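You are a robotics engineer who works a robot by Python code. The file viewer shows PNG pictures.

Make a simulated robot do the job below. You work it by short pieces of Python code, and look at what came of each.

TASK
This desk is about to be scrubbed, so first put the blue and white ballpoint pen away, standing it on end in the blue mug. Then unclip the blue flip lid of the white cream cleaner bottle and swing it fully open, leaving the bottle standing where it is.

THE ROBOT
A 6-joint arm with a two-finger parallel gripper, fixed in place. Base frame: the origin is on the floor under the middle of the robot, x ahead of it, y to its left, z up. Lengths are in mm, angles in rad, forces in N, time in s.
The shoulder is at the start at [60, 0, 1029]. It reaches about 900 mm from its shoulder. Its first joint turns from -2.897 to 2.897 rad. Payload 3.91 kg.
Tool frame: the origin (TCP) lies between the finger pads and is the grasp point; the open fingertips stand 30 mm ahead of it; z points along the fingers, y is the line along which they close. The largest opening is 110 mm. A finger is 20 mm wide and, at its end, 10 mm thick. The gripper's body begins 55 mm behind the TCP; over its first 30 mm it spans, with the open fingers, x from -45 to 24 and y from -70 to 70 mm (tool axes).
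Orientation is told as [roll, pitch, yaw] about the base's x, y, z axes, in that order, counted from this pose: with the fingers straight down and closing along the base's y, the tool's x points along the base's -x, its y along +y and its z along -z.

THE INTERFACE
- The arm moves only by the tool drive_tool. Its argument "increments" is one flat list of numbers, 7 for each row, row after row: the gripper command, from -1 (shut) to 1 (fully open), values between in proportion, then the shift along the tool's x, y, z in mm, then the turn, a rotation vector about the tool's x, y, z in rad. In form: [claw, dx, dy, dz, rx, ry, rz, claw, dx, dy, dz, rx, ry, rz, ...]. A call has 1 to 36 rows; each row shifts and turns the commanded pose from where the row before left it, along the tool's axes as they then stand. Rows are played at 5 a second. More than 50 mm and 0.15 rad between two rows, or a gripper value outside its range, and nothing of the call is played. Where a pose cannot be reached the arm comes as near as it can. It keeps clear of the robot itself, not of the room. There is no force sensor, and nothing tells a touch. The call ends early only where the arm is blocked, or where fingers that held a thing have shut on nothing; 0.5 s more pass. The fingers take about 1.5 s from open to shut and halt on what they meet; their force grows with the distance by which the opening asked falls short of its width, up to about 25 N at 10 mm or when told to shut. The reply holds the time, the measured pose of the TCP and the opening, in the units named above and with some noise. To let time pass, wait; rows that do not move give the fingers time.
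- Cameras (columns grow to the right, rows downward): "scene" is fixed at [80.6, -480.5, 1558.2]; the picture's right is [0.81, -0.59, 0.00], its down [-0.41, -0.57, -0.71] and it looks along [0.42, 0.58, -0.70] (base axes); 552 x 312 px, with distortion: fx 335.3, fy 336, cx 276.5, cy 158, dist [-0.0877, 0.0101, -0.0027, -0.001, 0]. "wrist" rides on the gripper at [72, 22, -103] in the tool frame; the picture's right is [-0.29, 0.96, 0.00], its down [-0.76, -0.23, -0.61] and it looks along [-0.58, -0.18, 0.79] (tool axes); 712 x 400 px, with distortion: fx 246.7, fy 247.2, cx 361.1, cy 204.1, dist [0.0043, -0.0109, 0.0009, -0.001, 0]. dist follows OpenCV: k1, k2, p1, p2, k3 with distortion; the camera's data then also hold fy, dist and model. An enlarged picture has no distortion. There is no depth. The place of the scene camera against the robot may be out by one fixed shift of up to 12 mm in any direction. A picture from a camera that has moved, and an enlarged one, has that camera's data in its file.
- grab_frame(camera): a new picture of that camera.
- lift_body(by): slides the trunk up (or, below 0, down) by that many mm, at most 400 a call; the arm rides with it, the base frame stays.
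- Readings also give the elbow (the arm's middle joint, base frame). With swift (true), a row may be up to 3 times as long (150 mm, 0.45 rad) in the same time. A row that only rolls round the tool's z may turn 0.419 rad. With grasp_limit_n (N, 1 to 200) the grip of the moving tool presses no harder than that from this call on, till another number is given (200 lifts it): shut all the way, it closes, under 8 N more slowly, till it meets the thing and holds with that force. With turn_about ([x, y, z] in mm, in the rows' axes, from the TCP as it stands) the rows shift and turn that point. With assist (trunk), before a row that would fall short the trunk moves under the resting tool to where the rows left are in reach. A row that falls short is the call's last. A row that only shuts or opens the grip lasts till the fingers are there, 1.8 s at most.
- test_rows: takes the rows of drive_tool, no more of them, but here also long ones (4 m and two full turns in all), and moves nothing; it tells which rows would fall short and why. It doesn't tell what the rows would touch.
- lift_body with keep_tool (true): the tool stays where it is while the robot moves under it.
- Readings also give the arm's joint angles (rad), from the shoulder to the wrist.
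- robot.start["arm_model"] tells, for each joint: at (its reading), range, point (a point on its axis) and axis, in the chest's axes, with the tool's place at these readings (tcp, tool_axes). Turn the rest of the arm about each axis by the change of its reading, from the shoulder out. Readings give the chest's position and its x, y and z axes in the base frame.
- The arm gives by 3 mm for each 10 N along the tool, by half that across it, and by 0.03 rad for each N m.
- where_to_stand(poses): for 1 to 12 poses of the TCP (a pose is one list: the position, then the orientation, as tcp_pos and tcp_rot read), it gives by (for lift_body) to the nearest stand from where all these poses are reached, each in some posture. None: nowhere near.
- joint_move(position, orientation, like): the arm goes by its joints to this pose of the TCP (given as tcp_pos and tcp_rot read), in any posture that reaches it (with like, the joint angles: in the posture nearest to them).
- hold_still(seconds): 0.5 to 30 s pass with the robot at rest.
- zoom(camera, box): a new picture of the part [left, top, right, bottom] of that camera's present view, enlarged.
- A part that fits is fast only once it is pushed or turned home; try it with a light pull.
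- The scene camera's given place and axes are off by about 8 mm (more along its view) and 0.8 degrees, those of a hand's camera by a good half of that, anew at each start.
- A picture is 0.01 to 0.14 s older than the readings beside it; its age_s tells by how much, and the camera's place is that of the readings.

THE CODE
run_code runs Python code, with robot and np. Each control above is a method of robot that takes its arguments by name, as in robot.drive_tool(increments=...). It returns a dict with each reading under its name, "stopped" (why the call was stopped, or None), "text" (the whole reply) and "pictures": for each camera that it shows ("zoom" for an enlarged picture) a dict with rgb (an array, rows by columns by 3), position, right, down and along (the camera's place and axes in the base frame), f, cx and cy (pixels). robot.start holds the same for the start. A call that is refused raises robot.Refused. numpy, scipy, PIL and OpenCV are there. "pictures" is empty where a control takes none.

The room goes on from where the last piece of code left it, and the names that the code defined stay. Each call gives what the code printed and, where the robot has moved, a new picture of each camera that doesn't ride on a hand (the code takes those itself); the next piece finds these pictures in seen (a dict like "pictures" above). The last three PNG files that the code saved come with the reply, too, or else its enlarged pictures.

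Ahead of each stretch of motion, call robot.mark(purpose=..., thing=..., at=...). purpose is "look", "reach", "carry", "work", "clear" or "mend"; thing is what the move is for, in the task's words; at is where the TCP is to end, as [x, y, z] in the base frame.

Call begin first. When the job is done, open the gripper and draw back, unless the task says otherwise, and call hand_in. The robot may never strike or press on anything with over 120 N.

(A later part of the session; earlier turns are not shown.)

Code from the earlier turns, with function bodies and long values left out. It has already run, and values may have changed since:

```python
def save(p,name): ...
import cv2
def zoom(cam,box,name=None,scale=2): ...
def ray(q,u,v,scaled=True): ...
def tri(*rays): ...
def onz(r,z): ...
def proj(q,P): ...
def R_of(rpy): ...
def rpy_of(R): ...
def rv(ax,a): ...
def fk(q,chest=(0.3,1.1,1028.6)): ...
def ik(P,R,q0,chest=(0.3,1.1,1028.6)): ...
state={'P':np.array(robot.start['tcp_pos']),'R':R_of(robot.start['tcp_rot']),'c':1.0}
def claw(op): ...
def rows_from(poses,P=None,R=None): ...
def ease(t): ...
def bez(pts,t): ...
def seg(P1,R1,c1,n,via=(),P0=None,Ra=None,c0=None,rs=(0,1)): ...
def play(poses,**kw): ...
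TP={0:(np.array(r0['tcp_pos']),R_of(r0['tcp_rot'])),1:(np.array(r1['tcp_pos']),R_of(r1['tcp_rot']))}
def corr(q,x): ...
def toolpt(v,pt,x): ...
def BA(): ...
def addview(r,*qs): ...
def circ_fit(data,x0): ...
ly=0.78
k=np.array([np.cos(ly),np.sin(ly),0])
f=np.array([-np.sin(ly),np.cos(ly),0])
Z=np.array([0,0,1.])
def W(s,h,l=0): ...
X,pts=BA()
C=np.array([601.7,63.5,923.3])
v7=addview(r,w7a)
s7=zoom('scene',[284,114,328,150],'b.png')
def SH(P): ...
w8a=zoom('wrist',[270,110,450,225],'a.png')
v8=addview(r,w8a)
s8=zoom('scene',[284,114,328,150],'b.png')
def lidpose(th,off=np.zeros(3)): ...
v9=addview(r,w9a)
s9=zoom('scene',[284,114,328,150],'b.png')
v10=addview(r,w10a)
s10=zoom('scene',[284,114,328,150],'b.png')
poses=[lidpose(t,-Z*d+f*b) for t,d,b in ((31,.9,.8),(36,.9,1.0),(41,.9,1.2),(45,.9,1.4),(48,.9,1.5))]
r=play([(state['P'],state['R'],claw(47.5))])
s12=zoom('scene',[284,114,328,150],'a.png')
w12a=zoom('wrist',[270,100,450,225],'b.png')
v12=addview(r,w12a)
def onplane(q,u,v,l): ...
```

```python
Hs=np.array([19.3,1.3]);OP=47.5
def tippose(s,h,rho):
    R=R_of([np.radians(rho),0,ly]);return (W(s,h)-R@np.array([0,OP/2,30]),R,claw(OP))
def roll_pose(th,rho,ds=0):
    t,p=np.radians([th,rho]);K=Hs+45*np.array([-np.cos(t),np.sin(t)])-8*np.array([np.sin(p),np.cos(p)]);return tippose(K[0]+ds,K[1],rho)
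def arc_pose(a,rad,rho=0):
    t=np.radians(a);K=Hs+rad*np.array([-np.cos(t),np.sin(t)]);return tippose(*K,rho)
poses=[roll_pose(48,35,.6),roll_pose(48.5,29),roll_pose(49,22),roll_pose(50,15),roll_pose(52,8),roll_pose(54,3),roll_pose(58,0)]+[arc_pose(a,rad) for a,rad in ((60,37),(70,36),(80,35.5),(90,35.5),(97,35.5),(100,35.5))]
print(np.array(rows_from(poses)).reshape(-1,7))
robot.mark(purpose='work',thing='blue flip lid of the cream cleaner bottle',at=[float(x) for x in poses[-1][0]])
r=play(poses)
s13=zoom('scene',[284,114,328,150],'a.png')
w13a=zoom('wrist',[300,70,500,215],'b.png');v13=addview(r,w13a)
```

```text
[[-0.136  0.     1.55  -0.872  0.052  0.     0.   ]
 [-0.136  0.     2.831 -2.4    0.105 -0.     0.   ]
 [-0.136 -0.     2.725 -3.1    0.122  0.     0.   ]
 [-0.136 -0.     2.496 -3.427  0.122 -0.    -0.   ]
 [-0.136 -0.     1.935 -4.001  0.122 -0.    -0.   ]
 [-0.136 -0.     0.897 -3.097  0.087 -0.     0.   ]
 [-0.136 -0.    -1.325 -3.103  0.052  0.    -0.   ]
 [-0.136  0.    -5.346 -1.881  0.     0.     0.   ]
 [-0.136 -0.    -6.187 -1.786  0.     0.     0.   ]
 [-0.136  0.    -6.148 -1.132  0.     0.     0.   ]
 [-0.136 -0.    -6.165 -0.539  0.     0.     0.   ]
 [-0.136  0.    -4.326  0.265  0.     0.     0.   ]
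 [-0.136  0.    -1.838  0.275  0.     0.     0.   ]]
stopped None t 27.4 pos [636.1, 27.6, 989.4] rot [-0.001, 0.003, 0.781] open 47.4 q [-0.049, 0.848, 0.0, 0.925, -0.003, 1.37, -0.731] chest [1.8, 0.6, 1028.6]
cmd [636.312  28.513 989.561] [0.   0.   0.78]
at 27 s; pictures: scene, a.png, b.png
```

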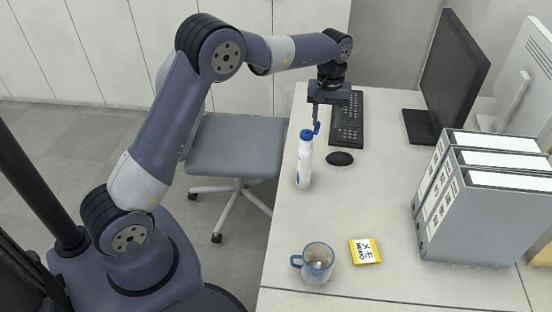

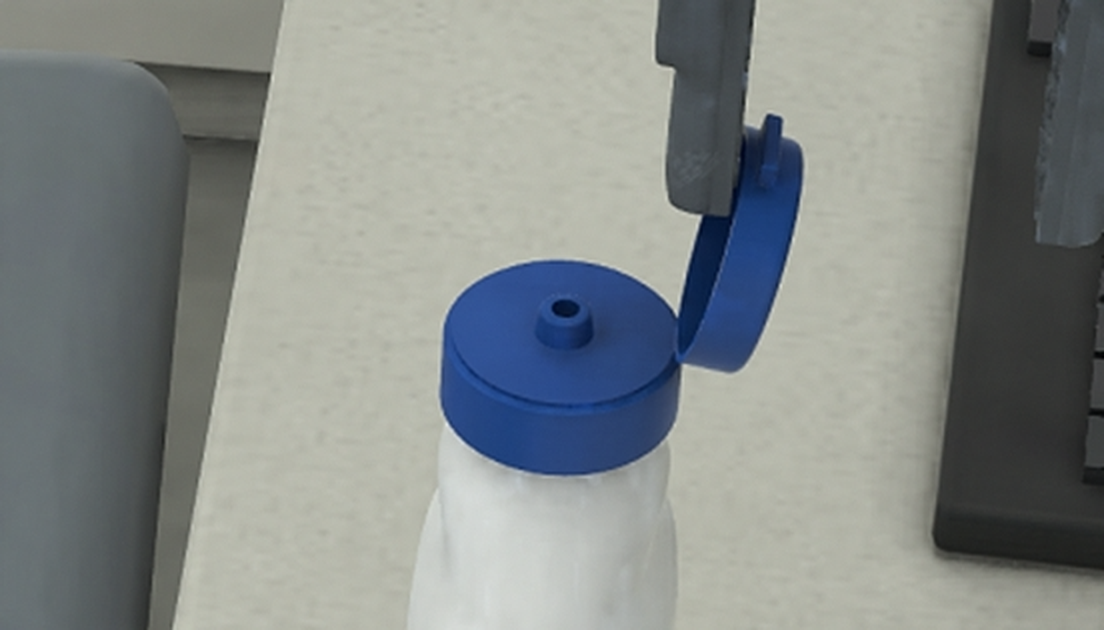

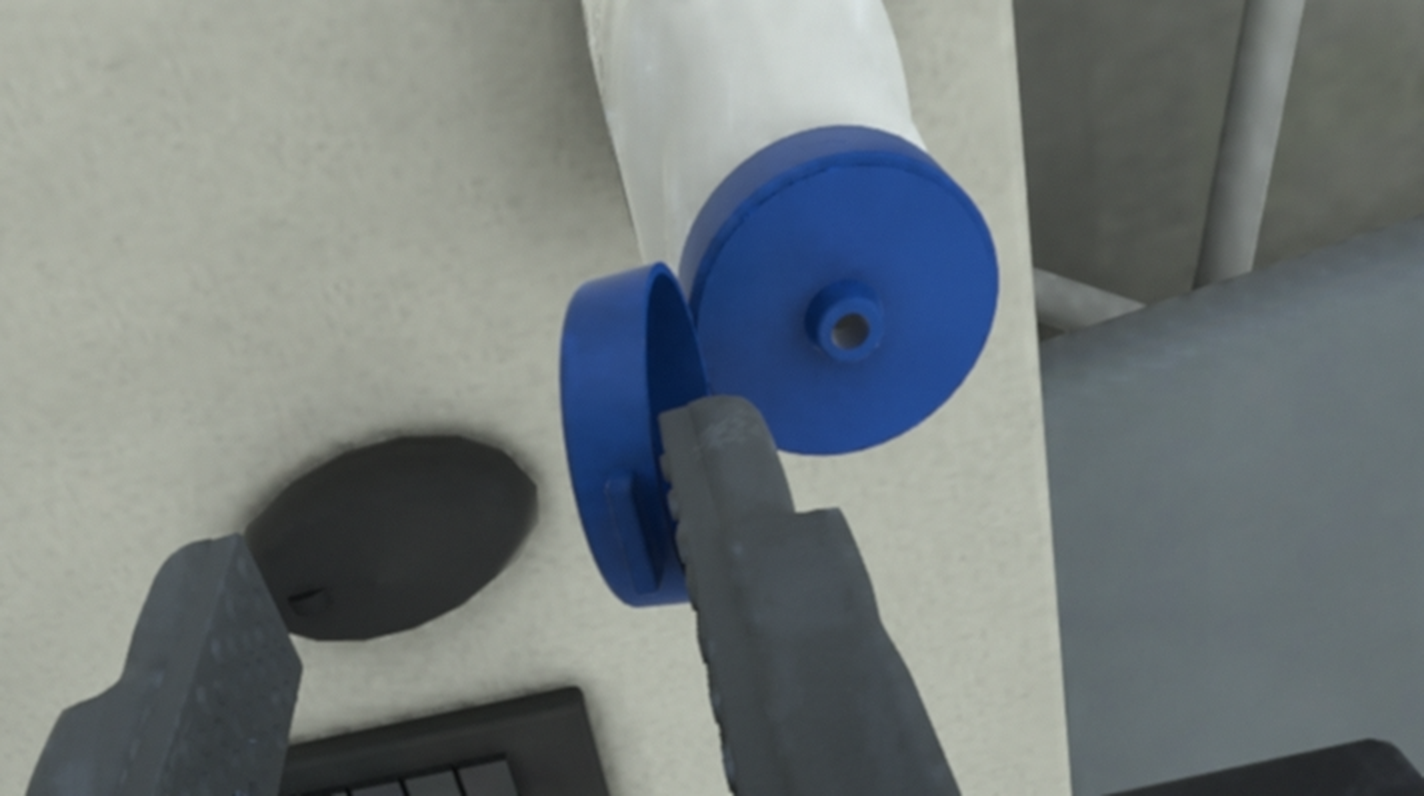

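```python
def bluemask(q):
    a=np.asarray(q['rgb']).astype(float);return (a[...,2]>1.55*a[...,0])&(a[...,2]>1.25*a[...,1])&(a[...,2]>35)
def projN(q,P):
    P=P-q['position'];z=P@q['along'];return np.c_[q['cx']+q['f']*(P@q['right'])/z,q['cy']+q['f']*(P@q['down'])/z]
def model_mask(q,th,ds):
    t=np.linspace(0,2*np.pi,60);Rt=rv(k,np.radians(th));Hh=W(19.5,0.8)
    cyl=lambda h,R=19.6:np.array([W(R*np.cos(a),h,R*np.sin(a)) for a in t])
    parts=[np.r_[cyl(-13.6),cyl(0)],(np.r_[cyl(.3),cyl(9.3),cyl(10.3,18.5)]-Hh)@Rt.T+Hh,(np.array([W(s,h,l) for s in(-23.5,-18) for h in(2.7,5.4) for l in(-7,7)])-Hh)@Rt.T+Hh]
    m=np.zeros(q['rgb'].shape[:2],np.uint8)
    for P in parts: cv2.fillConvexPoly(m,cv2.convexHull((projN(q,P-ds*f)*16).astype(np.int32)),1,shift=4)
    return m>0
def measure(name='a.png'):
    q=zoom('scene',[290,114,334,150],name);m=bluemask(q);qc=corr(q,X)
    left=np.where(m.sum(0)>8)[0].min();l0=np.where(model_mask(qc,120,0).sum(0)>8)[0].min()
    ds=(left-l0)*975/q['f']
    sc_=[( (m&~(mm:=model_mask(qc,th,ds))).sum()+.3*(mm&~m).sum(),th) for th in np.arange(90,200,1.)]
    return min(sc_)[1],round(ds,1)
base=measure();print(base)
robot.mark(purpose='work',thing='blue flip lid of the cream cleaner bottle',at=[float(x) for x in arc_pose(170,36)[0]])
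cur=100
def push(to):
    global cur
    r=play([arc_pose(a,36) for a in np.linspace(cur,to,4)[1:]]);cur=to
    m=measure();print('aim',to,'lid, cap shift',m);return m
m=push(116)
if m[1]-base[1]<0.8 and m[0]-base[0]>13: m=push(130)
```

```text
(np.float64(101.0), np.float64(0.0))
stopped None t 28.3 pos [642.3, 20.9, 986.7] rot [-0.001, 0.003, 0.781] open 47.4 q [-0.037, 0.867, 0.0, 0.897, -0.002, 1.379, -0.744] chest [1.9, 0.6, 1028.5]
cmd [643.075  21.676 986.957] [0.   0.   0.78]
aim 116 lid, cap shift (np.float64(117.0), np.float64(0.0))
stopped None t 29.2 pos [647.4, 15.7, 982.4] rot [-0.001, 0.003, 0.781] open 47.4 q [-0.028, 0.887, 0.0, 0.876, -0.003, 1.381, -0.752] chest [1.9, 0.6, 1028.6]
cmd [648.25   16.444 982.178] [0.   0.   0.78]
aim 130 lid, cap shift (np.float64(131.0), np.float64(0.0))
at 29 s; pictures: scene, a.png
```

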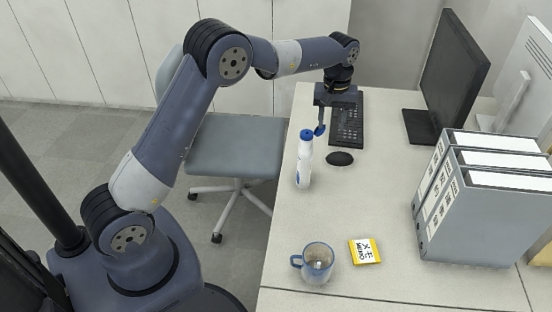

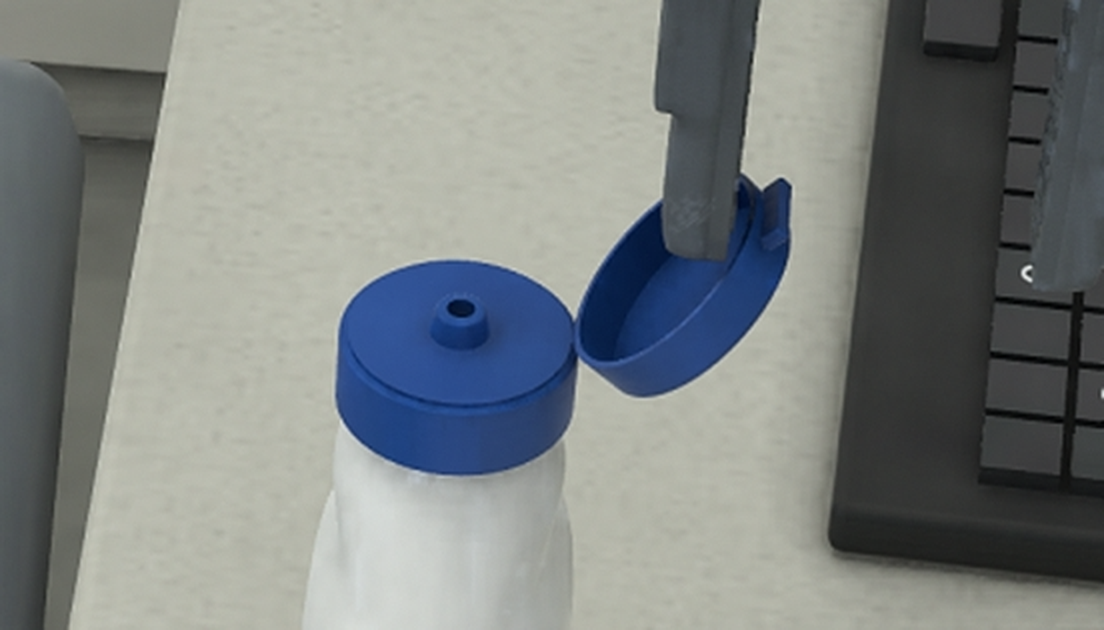

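```python
def push(to,n=2):
    global cur
    r=play([arc_pose(a,36.5) for a in np.linspace(cur,to,n+1)[1:]]);cur=to
    m=measure();print('aim',to,'lid, cap shift',m);return m
for to in (141,151,160,168,175,181):
    m=push(to)
    if abs(m[1])>0.6 or m[0]<to-1.5: break
```

```text
stopped None t 30.1 pos [652.8, 12.8, 977.1] rot [-0.001, 0.003, 0.781] open 47.4 q [-0.023, 0.904, 0.0, 0.859, -0.003, 1.379, -0.757] chest [1.9, 0.6, 1028.6]
cmd [651.925  12.73  977.57 ] [0.   0.   0.78]
aim 141 lid, cap shift (np.float64(142.0), np.float64(0.0))
stopped None t 31.0 pos [654.6, 10.5, 974.5] rot [-0.001, 0.001, 0.783] open 47.4 q [-0.017, 0.913, 0.0, 0.853, -0.002, 1.377, -0.764] chest [1.7, 0.6, 1028.6]
cmd [654.427  10.2   972.296] [0.   0.   0.78]
aim 151 lid, cap shift (np.float64(147.0), np.float64(1.3))
at 31 s; pictures: scene, a.png
```

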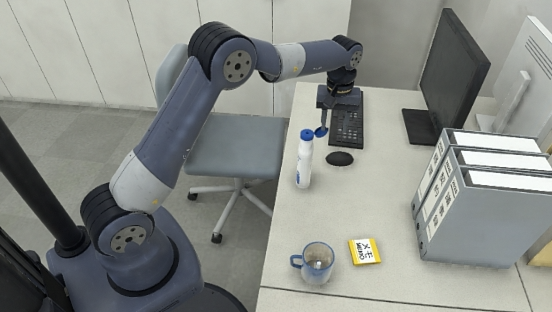

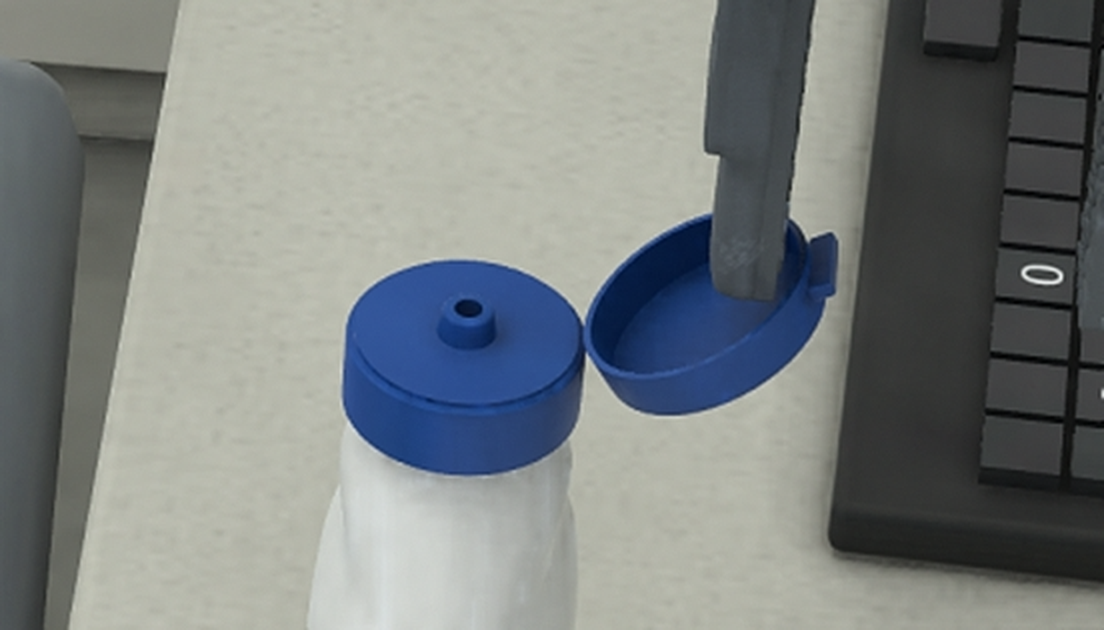

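```python
Pc=state['P']+130*Z+np.array([-70,15,0])
robot.mark(purpose='clear',thing='blue flip lid of the cream cleaner bottle',at=[float(x) for x in Pc])
p1=arc_pose(147,36.5);p2=arc_pose(141,37)
poses=[p1,p2]+seg(Pc,p2[1],1.0,9,via=[p2[0]+50*Z+8*f],P0=p2[0],Ra=p2[1])
r=play(poses)
print(measure('a.png'))
sB4=zoom('scene',[280,110,330,195],'b.png')
s14=zoom('scene',[270,215,370,295],'c.png')
```

```text
stopped None t 33.7 pos [584.3, 24.4, 1102.0] rot [0.001, 0.0, 0.78] open 110.1 q [-0.047, 0.623, 0.0, 0.96, 0.002, 1.559, -0.733] chest [1.6, 0.6, 1028.5]
cmd [ 584.427   25.2   1102.296] [0.   0.   0.78]
(np.float64(145.0), np.float64(0.0))
at 34 s; pictures: scene, a.png, b.png, c.png
```

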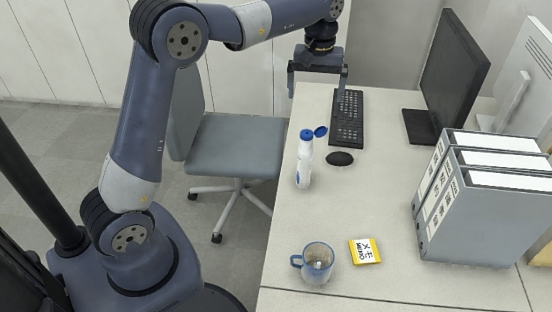

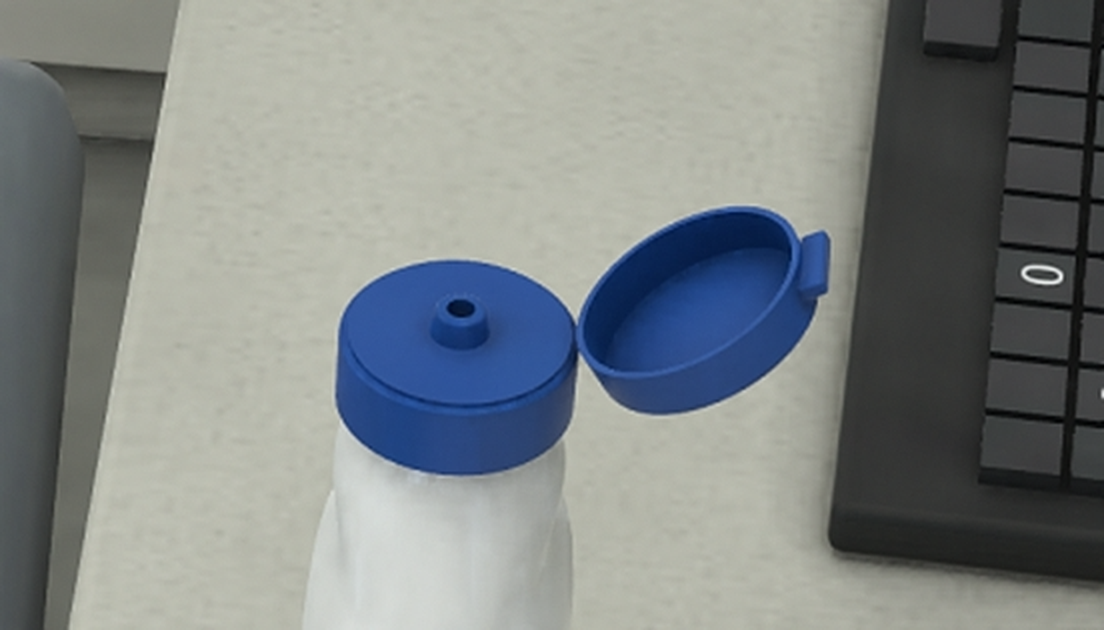

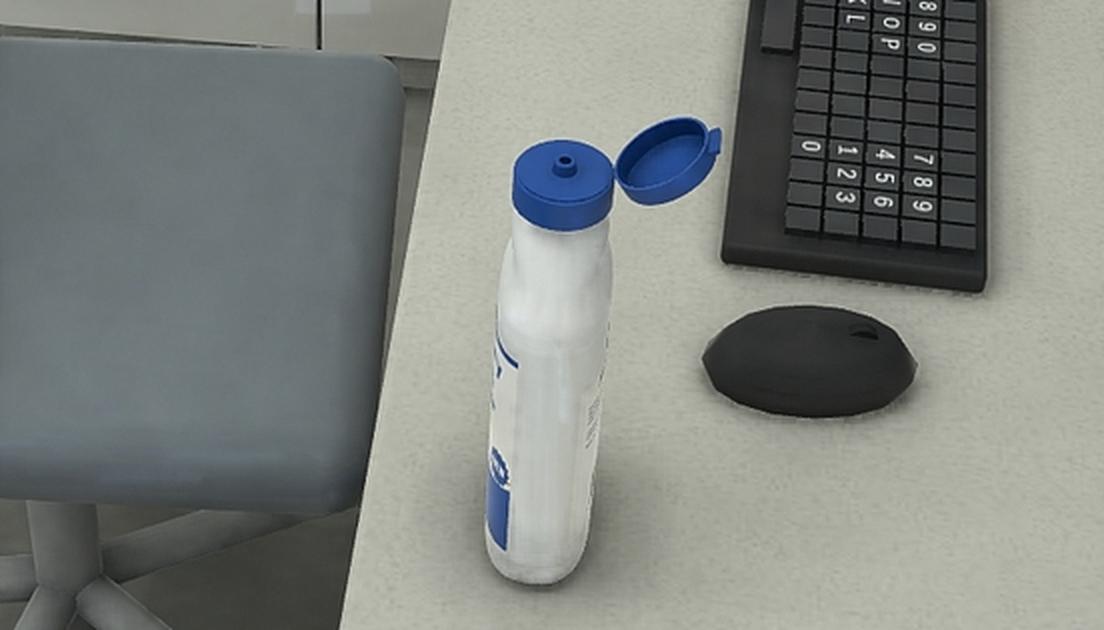

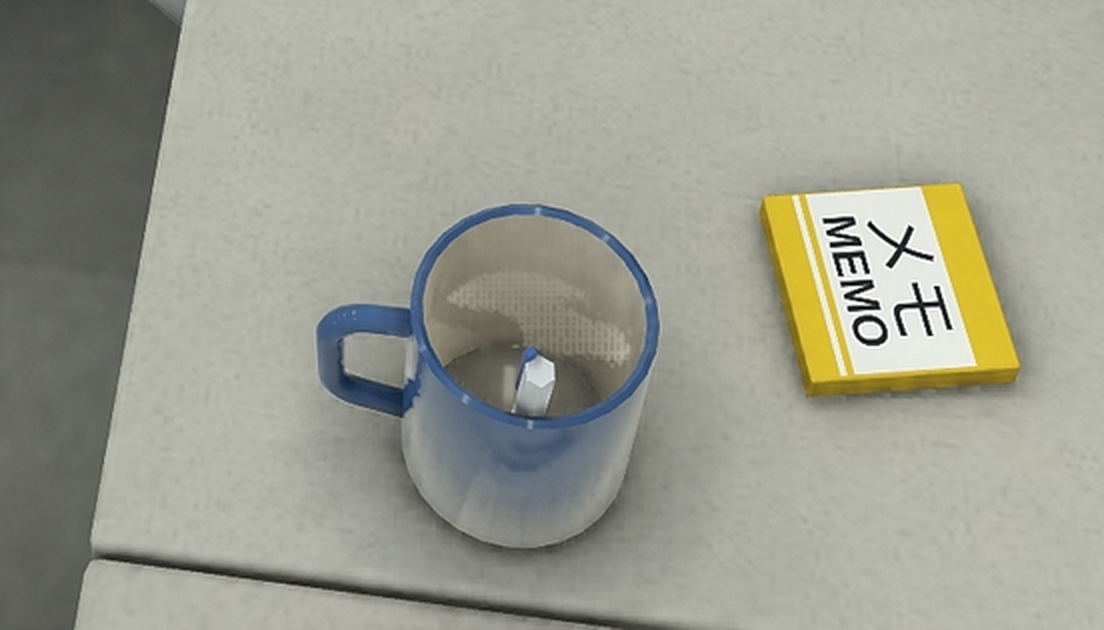

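```python
w15=robot.grab_frame(camera='wrist')['pictures']['wrist']; save(w15,'w.png');addview(r,w15)
print(proj(corr(w15,X),[415,-208,810]))
s15=zoom('scene',[296,238,340,288],'b.png')
print(measure('a.png'))
```

```text
[ 229.076 -187.55 ]
(np.float64(145.0), np.float64(0.0))
at 34 s; pictures: w.png, b.png, a.png
```

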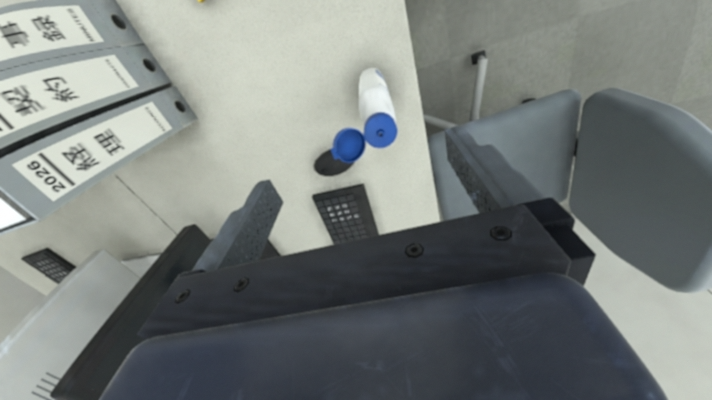

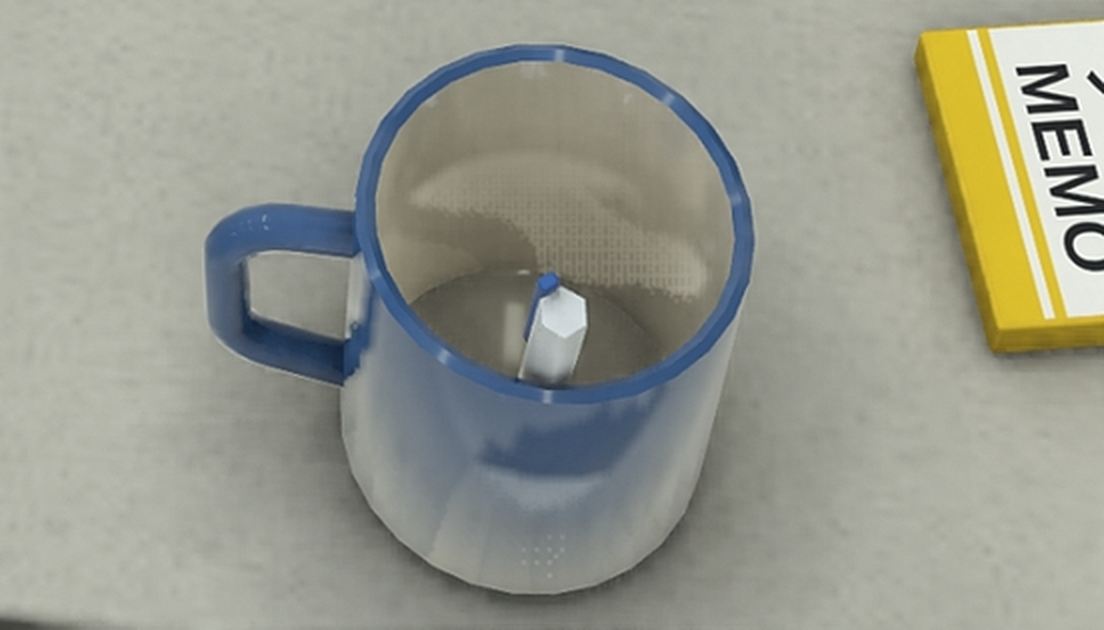

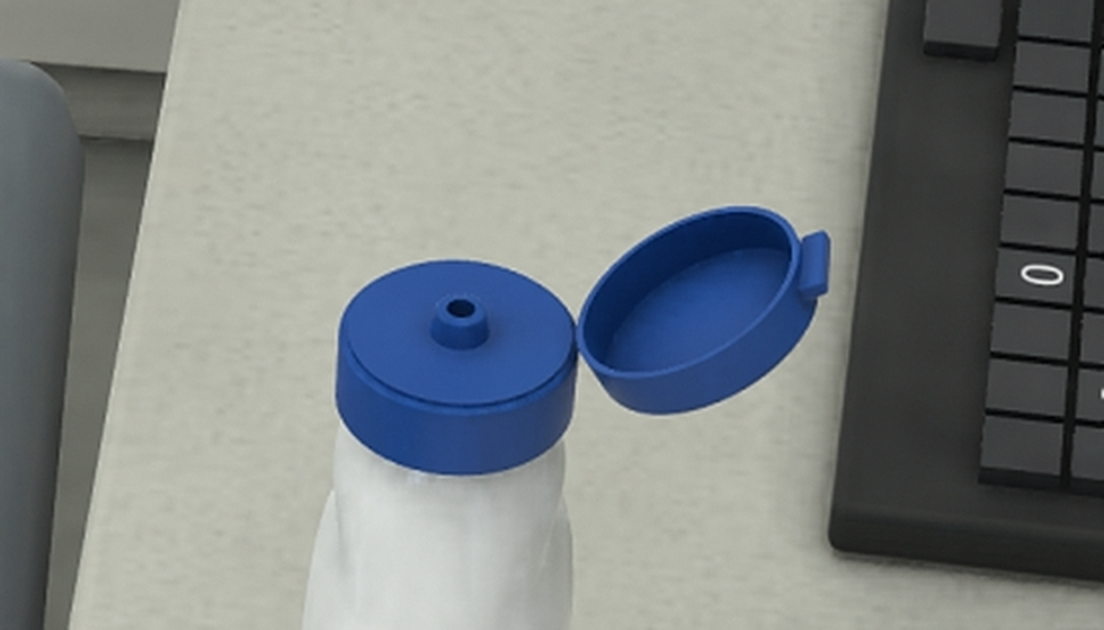

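Request:
hand_in()

```text
Handed in.
```

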